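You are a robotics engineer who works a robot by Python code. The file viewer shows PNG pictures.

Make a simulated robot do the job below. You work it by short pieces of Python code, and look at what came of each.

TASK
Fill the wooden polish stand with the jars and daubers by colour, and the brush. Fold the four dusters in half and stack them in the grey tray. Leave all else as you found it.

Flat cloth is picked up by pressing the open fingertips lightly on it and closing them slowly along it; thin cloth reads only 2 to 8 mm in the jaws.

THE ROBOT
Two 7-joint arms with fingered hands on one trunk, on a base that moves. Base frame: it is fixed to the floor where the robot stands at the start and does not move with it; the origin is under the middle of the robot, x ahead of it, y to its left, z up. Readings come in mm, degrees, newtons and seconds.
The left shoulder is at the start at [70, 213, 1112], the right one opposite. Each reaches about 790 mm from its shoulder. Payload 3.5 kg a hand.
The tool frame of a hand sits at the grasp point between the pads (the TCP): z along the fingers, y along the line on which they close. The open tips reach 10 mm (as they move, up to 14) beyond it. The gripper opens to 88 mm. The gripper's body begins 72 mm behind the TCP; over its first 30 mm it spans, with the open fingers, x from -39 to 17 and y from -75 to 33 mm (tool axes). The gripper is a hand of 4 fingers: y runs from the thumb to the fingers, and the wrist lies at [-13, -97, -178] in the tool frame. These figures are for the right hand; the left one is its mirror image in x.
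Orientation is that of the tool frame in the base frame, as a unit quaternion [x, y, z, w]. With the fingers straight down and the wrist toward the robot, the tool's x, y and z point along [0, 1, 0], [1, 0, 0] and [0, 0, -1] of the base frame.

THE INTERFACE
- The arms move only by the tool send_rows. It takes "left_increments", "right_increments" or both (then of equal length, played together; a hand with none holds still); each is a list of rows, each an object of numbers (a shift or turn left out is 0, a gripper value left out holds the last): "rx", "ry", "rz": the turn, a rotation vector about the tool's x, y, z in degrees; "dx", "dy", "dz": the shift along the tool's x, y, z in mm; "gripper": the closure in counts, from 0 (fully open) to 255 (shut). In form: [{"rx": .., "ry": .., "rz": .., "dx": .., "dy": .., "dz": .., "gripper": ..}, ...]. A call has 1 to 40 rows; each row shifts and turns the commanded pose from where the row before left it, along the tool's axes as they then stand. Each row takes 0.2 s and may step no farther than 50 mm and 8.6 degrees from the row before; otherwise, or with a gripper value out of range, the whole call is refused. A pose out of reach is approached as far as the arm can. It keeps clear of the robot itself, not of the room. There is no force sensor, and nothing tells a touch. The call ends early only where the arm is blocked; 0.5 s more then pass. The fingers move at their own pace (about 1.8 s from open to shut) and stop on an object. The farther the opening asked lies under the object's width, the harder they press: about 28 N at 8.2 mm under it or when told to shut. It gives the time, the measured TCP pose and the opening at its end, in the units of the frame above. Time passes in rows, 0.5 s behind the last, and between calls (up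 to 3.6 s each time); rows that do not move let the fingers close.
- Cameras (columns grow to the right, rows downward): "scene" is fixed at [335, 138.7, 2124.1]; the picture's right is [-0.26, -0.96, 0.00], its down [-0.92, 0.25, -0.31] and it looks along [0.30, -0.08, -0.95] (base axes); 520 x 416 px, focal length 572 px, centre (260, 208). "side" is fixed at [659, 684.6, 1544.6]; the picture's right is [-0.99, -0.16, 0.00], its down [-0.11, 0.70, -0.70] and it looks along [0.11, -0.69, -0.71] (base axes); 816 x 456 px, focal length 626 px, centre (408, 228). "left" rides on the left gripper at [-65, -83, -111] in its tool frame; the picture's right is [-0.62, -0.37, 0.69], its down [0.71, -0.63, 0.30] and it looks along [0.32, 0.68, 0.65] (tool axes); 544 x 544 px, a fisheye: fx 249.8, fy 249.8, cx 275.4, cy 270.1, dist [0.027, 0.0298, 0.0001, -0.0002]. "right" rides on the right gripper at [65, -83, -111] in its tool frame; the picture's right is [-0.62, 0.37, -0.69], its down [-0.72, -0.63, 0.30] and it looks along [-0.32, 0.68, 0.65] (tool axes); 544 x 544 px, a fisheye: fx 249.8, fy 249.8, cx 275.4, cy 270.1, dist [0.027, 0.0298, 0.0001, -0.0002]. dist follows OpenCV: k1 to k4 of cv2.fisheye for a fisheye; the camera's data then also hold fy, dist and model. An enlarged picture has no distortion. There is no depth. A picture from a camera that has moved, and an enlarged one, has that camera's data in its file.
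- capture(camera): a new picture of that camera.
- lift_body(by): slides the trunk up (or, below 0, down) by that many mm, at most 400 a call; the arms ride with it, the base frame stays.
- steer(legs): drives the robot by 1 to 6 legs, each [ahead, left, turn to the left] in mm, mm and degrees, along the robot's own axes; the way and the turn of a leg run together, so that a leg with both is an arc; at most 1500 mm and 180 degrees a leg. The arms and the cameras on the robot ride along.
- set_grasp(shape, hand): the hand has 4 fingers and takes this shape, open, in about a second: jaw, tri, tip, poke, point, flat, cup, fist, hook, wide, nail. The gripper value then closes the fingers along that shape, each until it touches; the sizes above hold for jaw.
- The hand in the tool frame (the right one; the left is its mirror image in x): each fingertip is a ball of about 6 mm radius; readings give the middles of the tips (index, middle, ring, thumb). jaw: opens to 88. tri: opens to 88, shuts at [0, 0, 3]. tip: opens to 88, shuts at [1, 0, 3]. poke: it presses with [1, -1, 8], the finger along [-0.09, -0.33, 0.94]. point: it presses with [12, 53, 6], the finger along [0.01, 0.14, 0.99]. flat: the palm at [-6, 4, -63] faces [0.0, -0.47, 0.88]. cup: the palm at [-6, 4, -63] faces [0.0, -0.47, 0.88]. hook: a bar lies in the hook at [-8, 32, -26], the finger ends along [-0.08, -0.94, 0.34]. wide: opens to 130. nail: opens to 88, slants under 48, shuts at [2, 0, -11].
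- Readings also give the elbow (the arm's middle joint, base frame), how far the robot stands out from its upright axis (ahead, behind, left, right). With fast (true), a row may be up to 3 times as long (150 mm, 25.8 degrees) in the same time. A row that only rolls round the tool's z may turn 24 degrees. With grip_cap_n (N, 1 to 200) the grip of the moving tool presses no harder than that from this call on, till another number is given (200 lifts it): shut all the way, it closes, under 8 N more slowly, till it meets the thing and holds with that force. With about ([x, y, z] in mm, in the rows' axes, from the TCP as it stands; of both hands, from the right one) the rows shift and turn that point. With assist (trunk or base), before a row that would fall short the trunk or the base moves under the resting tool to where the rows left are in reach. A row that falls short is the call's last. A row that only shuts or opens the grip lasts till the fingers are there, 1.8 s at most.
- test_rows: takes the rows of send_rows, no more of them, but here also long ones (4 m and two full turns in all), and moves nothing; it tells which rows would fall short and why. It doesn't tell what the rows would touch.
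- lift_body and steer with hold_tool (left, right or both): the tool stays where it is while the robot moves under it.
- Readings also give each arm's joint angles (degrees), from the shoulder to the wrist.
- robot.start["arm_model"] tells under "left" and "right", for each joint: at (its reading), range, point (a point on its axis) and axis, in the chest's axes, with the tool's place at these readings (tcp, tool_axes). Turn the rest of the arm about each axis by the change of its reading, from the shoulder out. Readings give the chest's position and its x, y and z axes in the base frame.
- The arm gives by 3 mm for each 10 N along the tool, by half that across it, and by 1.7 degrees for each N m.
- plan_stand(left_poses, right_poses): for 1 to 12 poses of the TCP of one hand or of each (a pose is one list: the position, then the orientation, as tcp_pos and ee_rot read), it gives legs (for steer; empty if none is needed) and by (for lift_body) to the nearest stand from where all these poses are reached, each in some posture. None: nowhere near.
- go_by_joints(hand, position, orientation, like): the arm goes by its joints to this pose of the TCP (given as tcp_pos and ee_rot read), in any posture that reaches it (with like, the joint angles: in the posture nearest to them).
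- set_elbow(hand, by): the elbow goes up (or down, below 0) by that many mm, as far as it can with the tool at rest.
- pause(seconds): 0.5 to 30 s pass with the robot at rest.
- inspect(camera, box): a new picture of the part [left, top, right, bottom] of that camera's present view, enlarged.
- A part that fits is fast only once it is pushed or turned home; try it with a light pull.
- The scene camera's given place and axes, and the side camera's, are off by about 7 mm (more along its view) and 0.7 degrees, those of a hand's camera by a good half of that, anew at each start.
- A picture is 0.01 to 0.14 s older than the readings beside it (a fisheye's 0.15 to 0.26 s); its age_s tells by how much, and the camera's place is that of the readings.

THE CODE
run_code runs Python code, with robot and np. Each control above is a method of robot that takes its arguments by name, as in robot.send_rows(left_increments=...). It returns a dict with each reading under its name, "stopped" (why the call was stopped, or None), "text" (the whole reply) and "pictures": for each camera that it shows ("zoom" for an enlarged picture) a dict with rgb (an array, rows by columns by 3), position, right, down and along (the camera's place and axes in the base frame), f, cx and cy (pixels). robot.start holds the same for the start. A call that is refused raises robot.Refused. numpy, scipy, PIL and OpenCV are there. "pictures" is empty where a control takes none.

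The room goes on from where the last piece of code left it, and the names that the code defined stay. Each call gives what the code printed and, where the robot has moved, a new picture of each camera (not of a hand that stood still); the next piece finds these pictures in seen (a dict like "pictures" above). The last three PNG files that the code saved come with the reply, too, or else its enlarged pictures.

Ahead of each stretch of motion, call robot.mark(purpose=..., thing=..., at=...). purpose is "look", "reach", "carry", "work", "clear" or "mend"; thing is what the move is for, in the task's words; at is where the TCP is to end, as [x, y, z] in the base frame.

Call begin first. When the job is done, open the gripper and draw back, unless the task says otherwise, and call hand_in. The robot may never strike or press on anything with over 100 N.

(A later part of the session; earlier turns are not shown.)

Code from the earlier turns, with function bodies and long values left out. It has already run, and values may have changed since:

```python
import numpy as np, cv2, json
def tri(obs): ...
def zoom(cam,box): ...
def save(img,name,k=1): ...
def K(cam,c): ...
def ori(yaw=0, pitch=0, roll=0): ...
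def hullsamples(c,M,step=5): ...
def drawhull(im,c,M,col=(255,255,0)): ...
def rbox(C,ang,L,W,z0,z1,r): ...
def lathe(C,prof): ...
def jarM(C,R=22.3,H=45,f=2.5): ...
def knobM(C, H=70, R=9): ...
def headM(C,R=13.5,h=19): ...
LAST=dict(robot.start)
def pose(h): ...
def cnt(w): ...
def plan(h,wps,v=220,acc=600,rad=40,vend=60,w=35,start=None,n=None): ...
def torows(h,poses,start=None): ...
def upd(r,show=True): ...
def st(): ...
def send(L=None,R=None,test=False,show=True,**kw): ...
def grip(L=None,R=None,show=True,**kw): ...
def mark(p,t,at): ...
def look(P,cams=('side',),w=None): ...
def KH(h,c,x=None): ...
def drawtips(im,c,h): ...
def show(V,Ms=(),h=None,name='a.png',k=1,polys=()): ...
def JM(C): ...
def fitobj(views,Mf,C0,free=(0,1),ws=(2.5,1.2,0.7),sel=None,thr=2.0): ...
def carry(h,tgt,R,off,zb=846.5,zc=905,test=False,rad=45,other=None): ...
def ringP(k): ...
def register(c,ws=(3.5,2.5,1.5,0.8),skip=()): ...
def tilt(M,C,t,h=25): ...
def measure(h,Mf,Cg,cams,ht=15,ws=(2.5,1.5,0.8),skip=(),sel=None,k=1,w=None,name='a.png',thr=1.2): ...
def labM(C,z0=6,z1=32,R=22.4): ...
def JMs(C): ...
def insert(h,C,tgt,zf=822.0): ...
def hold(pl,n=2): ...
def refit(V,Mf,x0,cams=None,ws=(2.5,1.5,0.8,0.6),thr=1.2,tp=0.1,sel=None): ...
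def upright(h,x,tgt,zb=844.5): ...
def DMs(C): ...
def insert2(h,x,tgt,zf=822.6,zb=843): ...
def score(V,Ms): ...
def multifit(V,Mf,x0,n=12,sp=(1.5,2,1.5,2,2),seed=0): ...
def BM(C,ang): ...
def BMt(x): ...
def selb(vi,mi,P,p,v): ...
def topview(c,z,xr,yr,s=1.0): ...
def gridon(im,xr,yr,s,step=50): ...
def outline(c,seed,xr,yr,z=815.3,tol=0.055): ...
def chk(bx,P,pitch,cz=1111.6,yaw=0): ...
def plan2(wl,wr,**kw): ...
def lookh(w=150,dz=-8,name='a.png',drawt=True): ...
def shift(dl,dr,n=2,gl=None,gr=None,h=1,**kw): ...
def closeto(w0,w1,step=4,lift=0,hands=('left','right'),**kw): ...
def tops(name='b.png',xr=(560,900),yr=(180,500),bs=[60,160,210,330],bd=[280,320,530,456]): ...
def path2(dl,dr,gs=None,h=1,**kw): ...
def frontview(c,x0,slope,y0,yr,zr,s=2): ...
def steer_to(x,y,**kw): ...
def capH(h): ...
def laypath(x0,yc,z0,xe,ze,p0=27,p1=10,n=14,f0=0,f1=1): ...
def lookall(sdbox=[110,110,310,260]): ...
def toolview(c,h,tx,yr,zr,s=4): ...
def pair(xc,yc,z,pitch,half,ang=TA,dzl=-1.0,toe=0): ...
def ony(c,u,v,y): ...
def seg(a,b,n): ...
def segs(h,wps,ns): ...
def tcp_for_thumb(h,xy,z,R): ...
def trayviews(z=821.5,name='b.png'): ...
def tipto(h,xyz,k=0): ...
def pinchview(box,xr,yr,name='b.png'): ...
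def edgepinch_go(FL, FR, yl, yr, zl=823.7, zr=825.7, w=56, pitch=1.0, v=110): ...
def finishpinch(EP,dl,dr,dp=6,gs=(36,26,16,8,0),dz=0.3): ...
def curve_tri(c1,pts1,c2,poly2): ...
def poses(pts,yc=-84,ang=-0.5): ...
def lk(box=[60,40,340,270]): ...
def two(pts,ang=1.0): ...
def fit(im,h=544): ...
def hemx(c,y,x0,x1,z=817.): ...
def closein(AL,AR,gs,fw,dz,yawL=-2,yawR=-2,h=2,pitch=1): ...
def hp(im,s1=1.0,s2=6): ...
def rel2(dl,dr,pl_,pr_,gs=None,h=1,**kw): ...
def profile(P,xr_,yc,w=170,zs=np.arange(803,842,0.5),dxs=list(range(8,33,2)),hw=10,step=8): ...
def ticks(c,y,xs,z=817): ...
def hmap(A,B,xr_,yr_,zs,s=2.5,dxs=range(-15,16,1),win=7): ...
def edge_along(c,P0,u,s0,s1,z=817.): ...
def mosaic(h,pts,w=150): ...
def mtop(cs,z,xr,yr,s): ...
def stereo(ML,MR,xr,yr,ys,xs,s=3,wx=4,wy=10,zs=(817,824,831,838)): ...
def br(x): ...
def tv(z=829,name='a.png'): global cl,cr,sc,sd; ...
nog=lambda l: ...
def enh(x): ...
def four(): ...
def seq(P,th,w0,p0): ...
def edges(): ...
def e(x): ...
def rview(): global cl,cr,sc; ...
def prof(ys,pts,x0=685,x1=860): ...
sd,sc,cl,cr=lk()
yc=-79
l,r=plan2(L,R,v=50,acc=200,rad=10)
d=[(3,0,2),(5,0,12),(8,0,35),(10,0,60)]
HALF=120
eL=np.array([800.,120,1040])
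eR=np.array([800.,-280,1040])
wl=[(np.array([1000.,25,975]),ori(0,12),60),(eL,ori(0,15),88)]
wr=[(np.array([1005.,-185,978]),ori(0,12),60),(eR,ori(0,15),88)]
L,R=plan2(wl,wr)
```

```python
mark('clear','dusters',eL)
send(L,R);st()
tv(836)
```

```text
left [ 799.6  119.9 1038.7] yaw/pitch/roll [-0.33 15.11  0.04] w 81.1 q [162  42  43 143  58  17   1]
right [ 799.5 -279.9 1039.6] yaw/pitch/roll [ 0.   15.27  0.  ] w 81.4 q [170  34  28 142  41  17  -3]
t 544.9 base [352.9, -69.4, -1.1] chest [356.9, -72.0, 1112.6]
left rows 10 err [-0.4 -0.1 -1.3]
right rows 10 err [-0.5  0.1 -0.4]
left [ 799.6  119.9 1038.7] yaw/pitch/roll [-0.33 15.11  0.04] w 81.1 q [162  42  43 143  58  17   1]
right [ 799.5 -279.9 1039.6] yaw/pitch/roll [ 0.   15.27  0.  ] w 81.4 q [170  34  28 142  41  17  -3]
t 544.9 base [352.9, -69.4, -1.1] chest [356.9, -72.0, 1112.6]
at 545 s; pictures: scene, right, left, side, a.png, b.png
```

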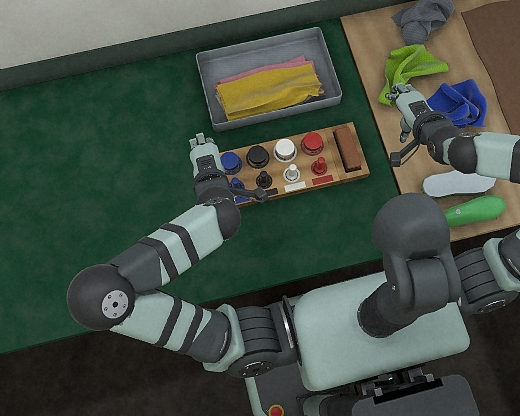

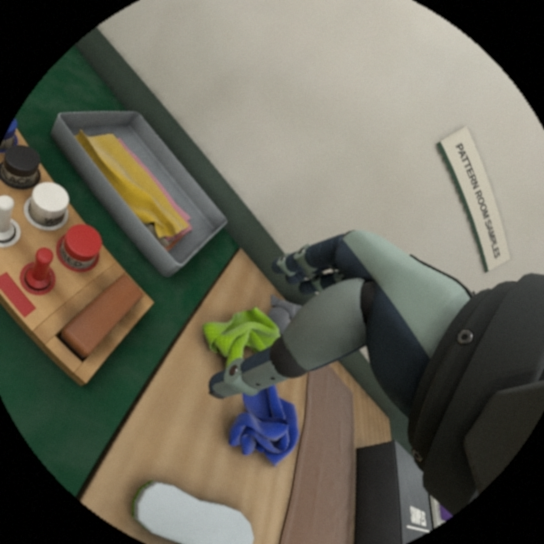

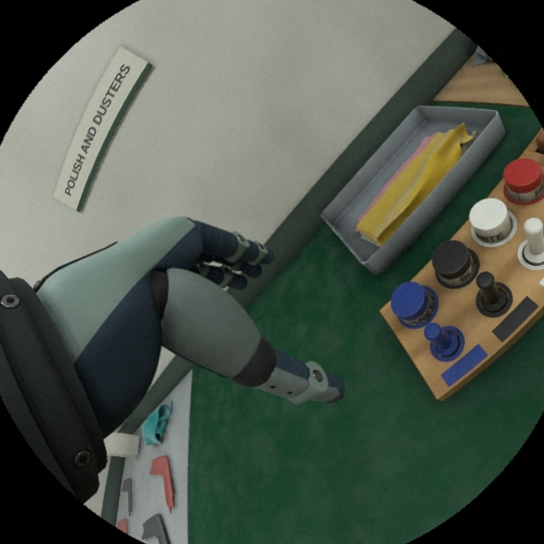

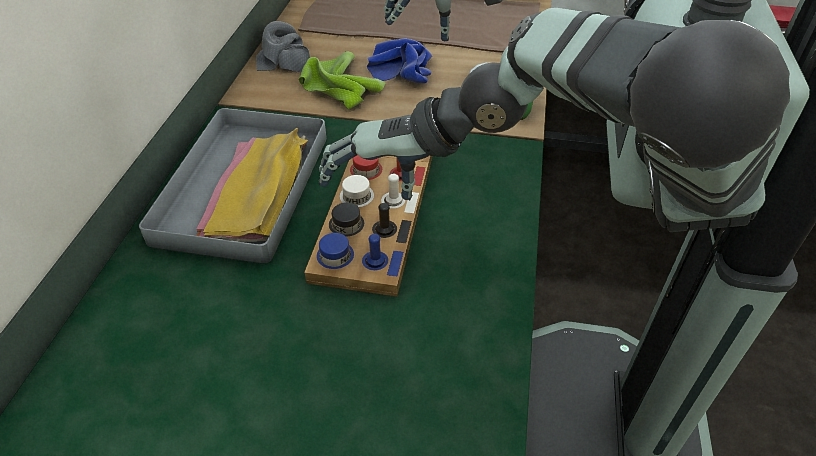

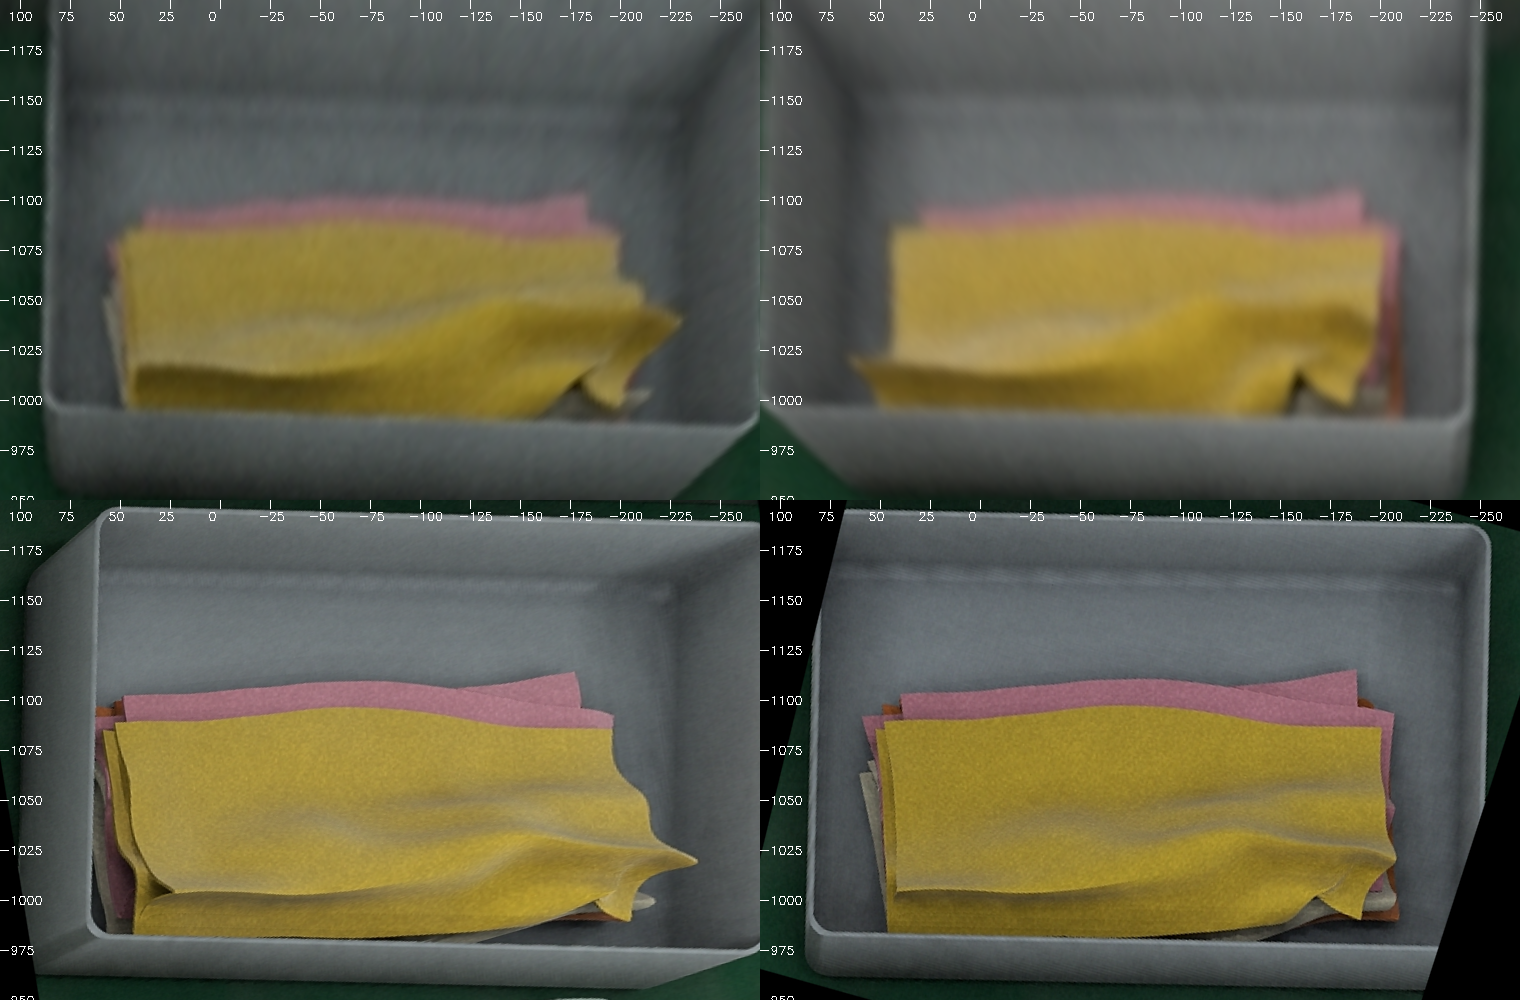

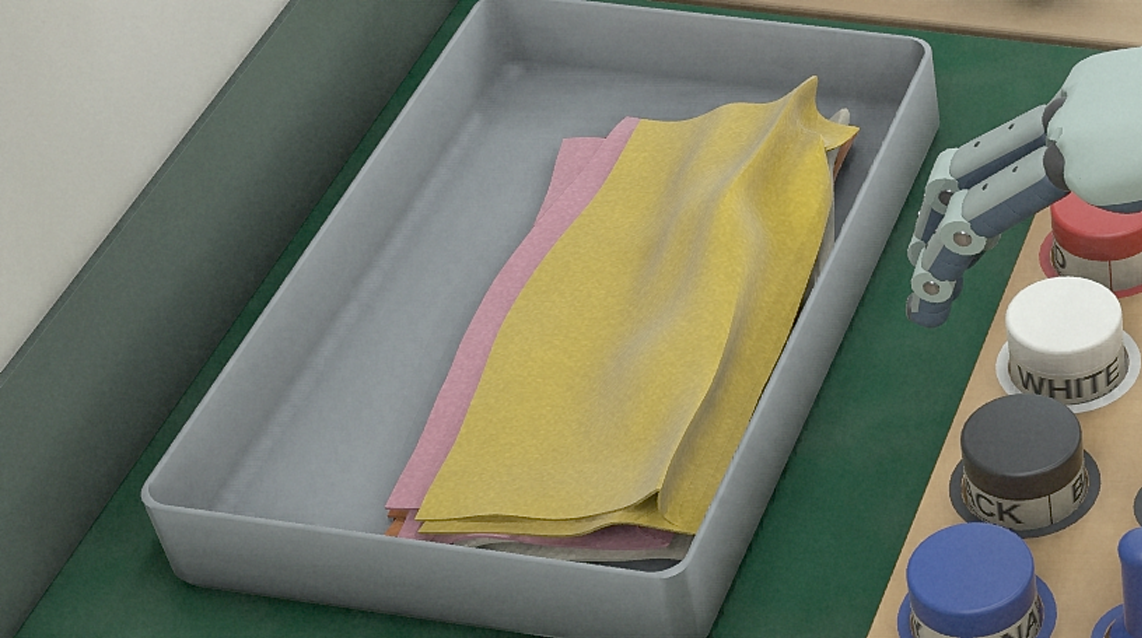

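```python
s1=zoom('side',[270,115,320,165]); s2=zoom('side',[190,205,280,255])
c1=zoom('scene',[285,50,335,105]); c2=zoom('scene',[205,70,255,125])
from PIL import Image
def rs(p,h=600):
    a=p['rgb'];return np.array(Image.fromarray(a).resize((int(a.shape[1]*h/a.shape[0]),h),Image.LANCZOS))
print([p['rgb'].shape for p in (s1,s2,c1,c2)])
Image.fromarray(np.hstack([rs(s1),rs(c1)])).save('a.png');Image.fromarray(np.hstack([rs(s2),rs(c2)])).save('b.png')
```

```text
[(456, 816, 3), (456, 816, 3), (416, 520, 3), (416, 520, 3)]
at 547 s; pictures: a.png, b.png
```

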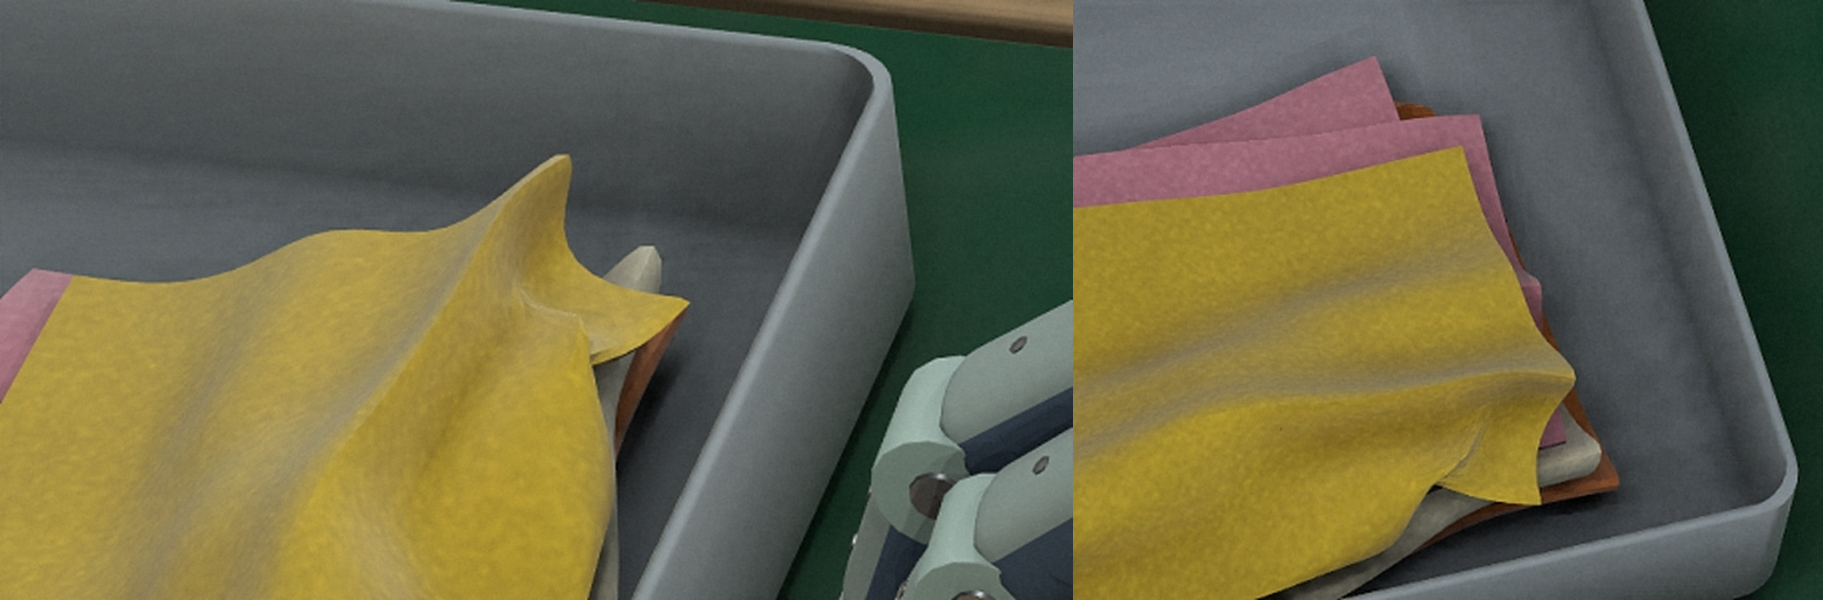

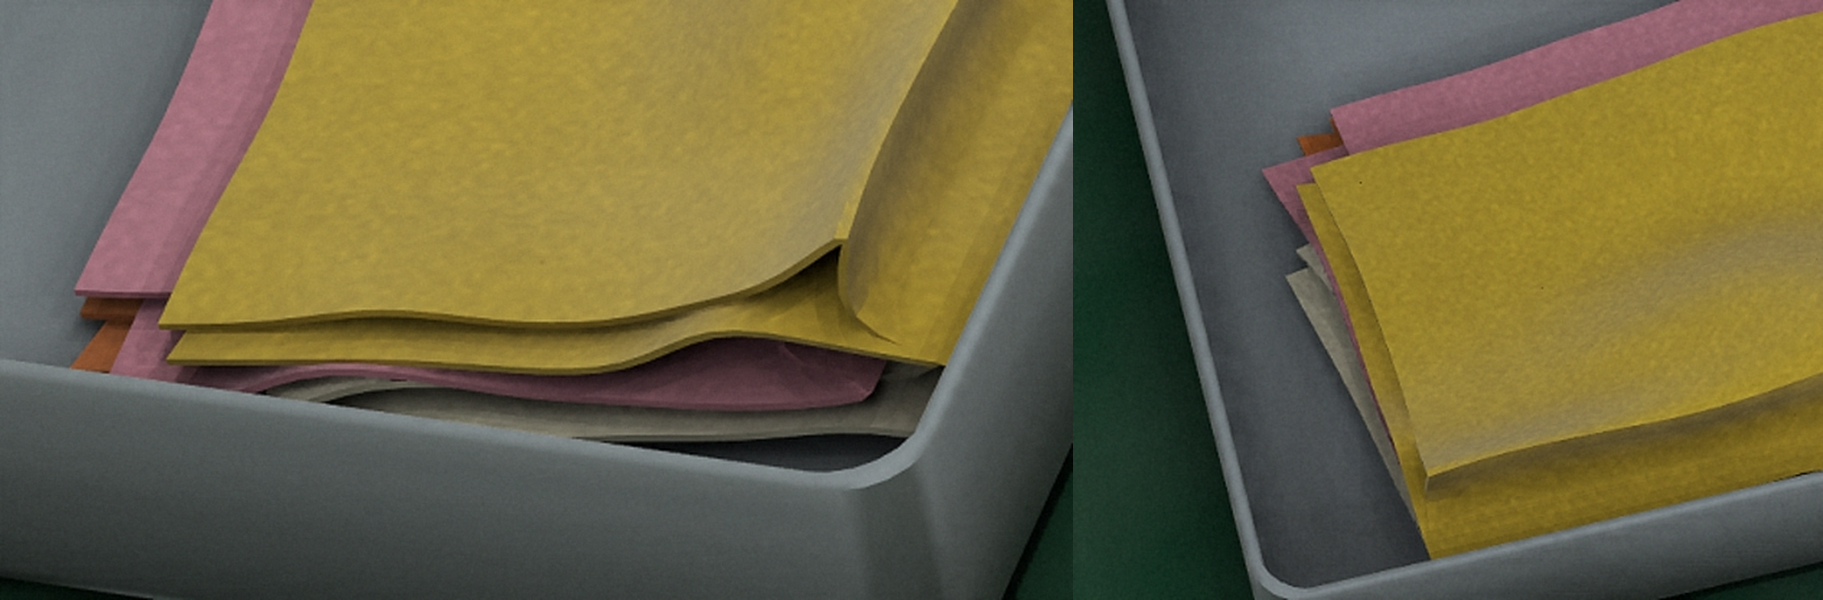

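```python
S1,S2,C1,C2=K('side',s1),K('side',s2),K('scene',c1),K('scene',c2)
ks=456/600;kc=416/600;off=rs(s1).shape[1]
def T(S,C,a,b): return tri([(S,a[0]*ks,a[1]*ks),(C,(b[0]-off)*kc,b[1]*kc)])
print('R peak',T(S1,C1,(565,155),(1574,375)))
print('R fold corner',T(S1,C1,(689,300),(1539,504)))
print('R far corner',T(S1,C1,(72,276),(1463,147)))
print('R pink',T(S1,C1,(35,268),(1479,116)))
print('L peak',T(S2,C2,(845,238),(1428,476)))
print('L far top',T(S2,C2,(160,325),(1311,167)))
print('L far bot',T(S2,C2,(167,360),(1296,185)))
print('L pink',T(S2,C2,(76,291),(1331,108)))
```

```text
R peak (array([1004.3 , -199.22,  866.18]), [0.3, 0.3])
R fold corner (array([ 982.59, -185.47,  851.7 ]), [0.1, 0.1])
R far corner (array([1088.83, -201.77,  831.21]), [0.1, 0.1])
R pink (array([1098.57, -209.24,  826.17]), [0.3, 0.3])
L peak (array([992.95,  43.53, 858.46]), [0.0, 0.0])
L far top (array([1092.34,   47.61,  830.49]), [0.5, 0.5])
L far bot (array([1089.92,   52.03,  828.58]), [0.3, 0.3])
L pink (array([1109.14,   38.86,  825.57]), [0.5, 0.5])
at 547 s; pictures: none, as the robot has not moved
```

```python
z1=zoom('scene',[210,105,380,225]); z2=zoom('side',[280,130,460,305]); z3=zoom('right',[0,120,200,400]); z4=zoom('left',[360,120,544,410])
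Image.fromarray(np.hstack([rs(z1),rs(z2)])).save('a.png');Image.fromarray(np.hstack([rs(z3),rs(z4)])).save('b.png')
a0=robot.start['pictures']['scene']['rgb'];a1=robot.capture(camera='scene')['pictures']['scene']['rgb']
save(np.hstack([a0,a1]),'c.png',1.7)
print(LAST['left_grip_width'],LAST['right_grip_width'])
```

```text
81.1 81.4
at 551 s; pictures: a.png, b.png, c.png
```

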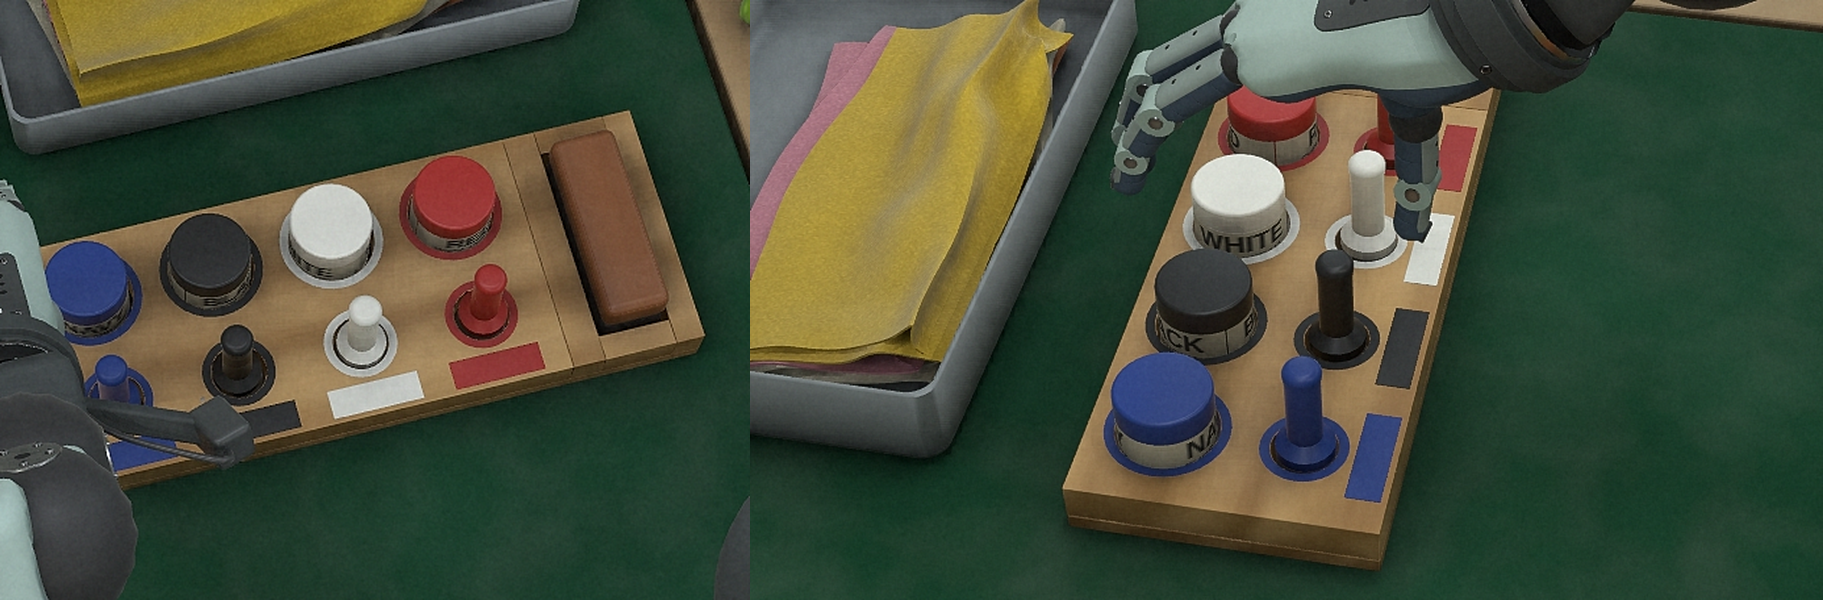

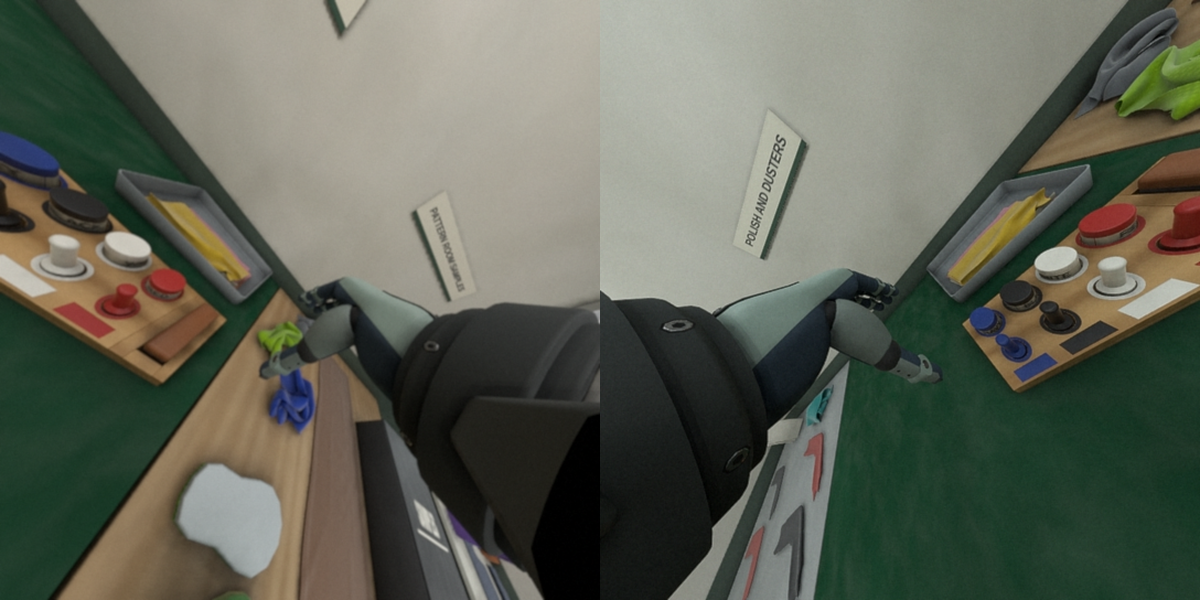

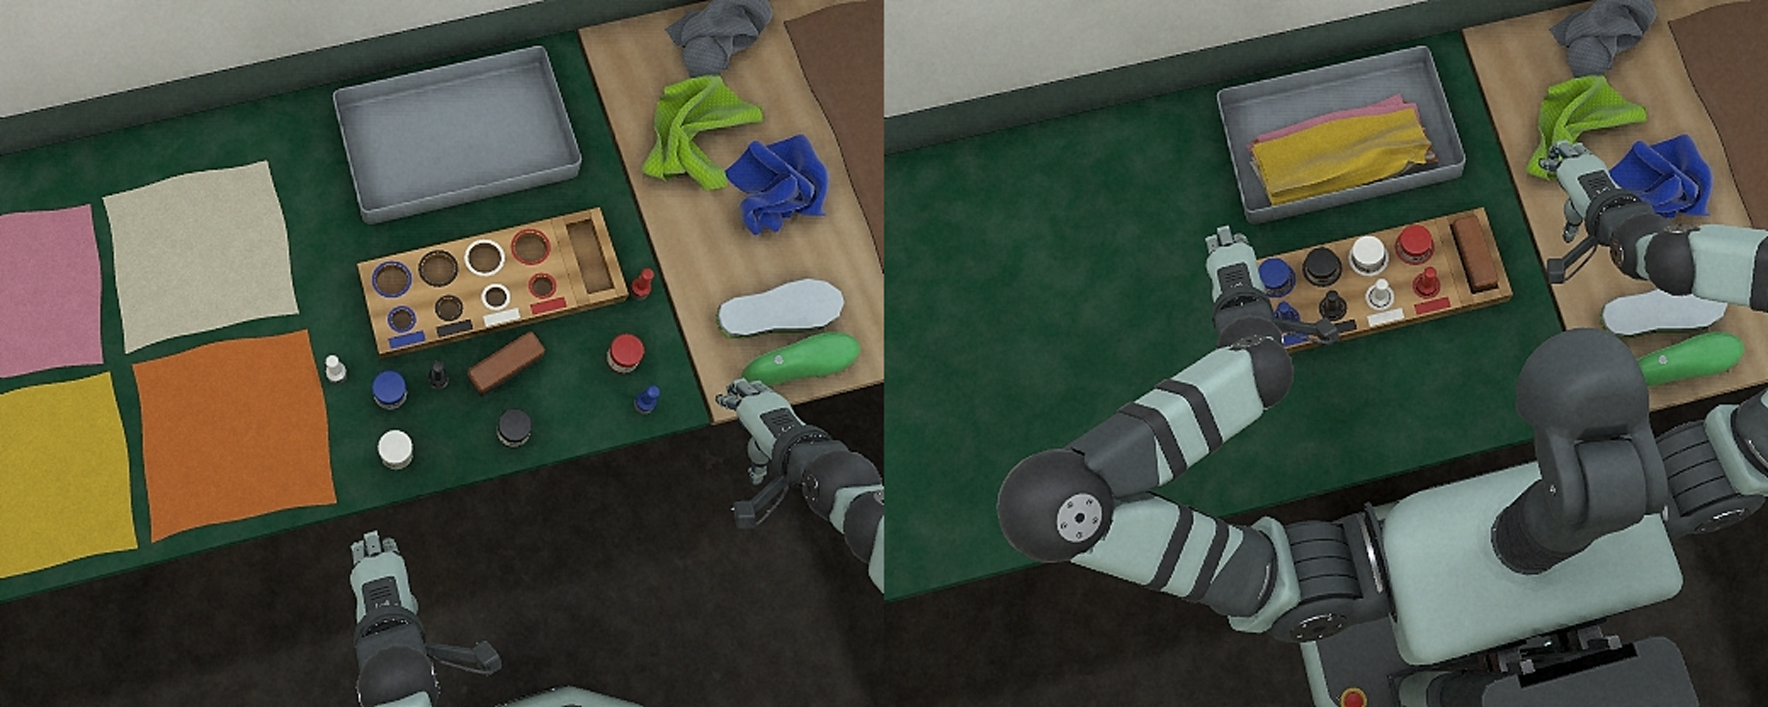

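Request:
hand_in()

```text
Handed in.
```

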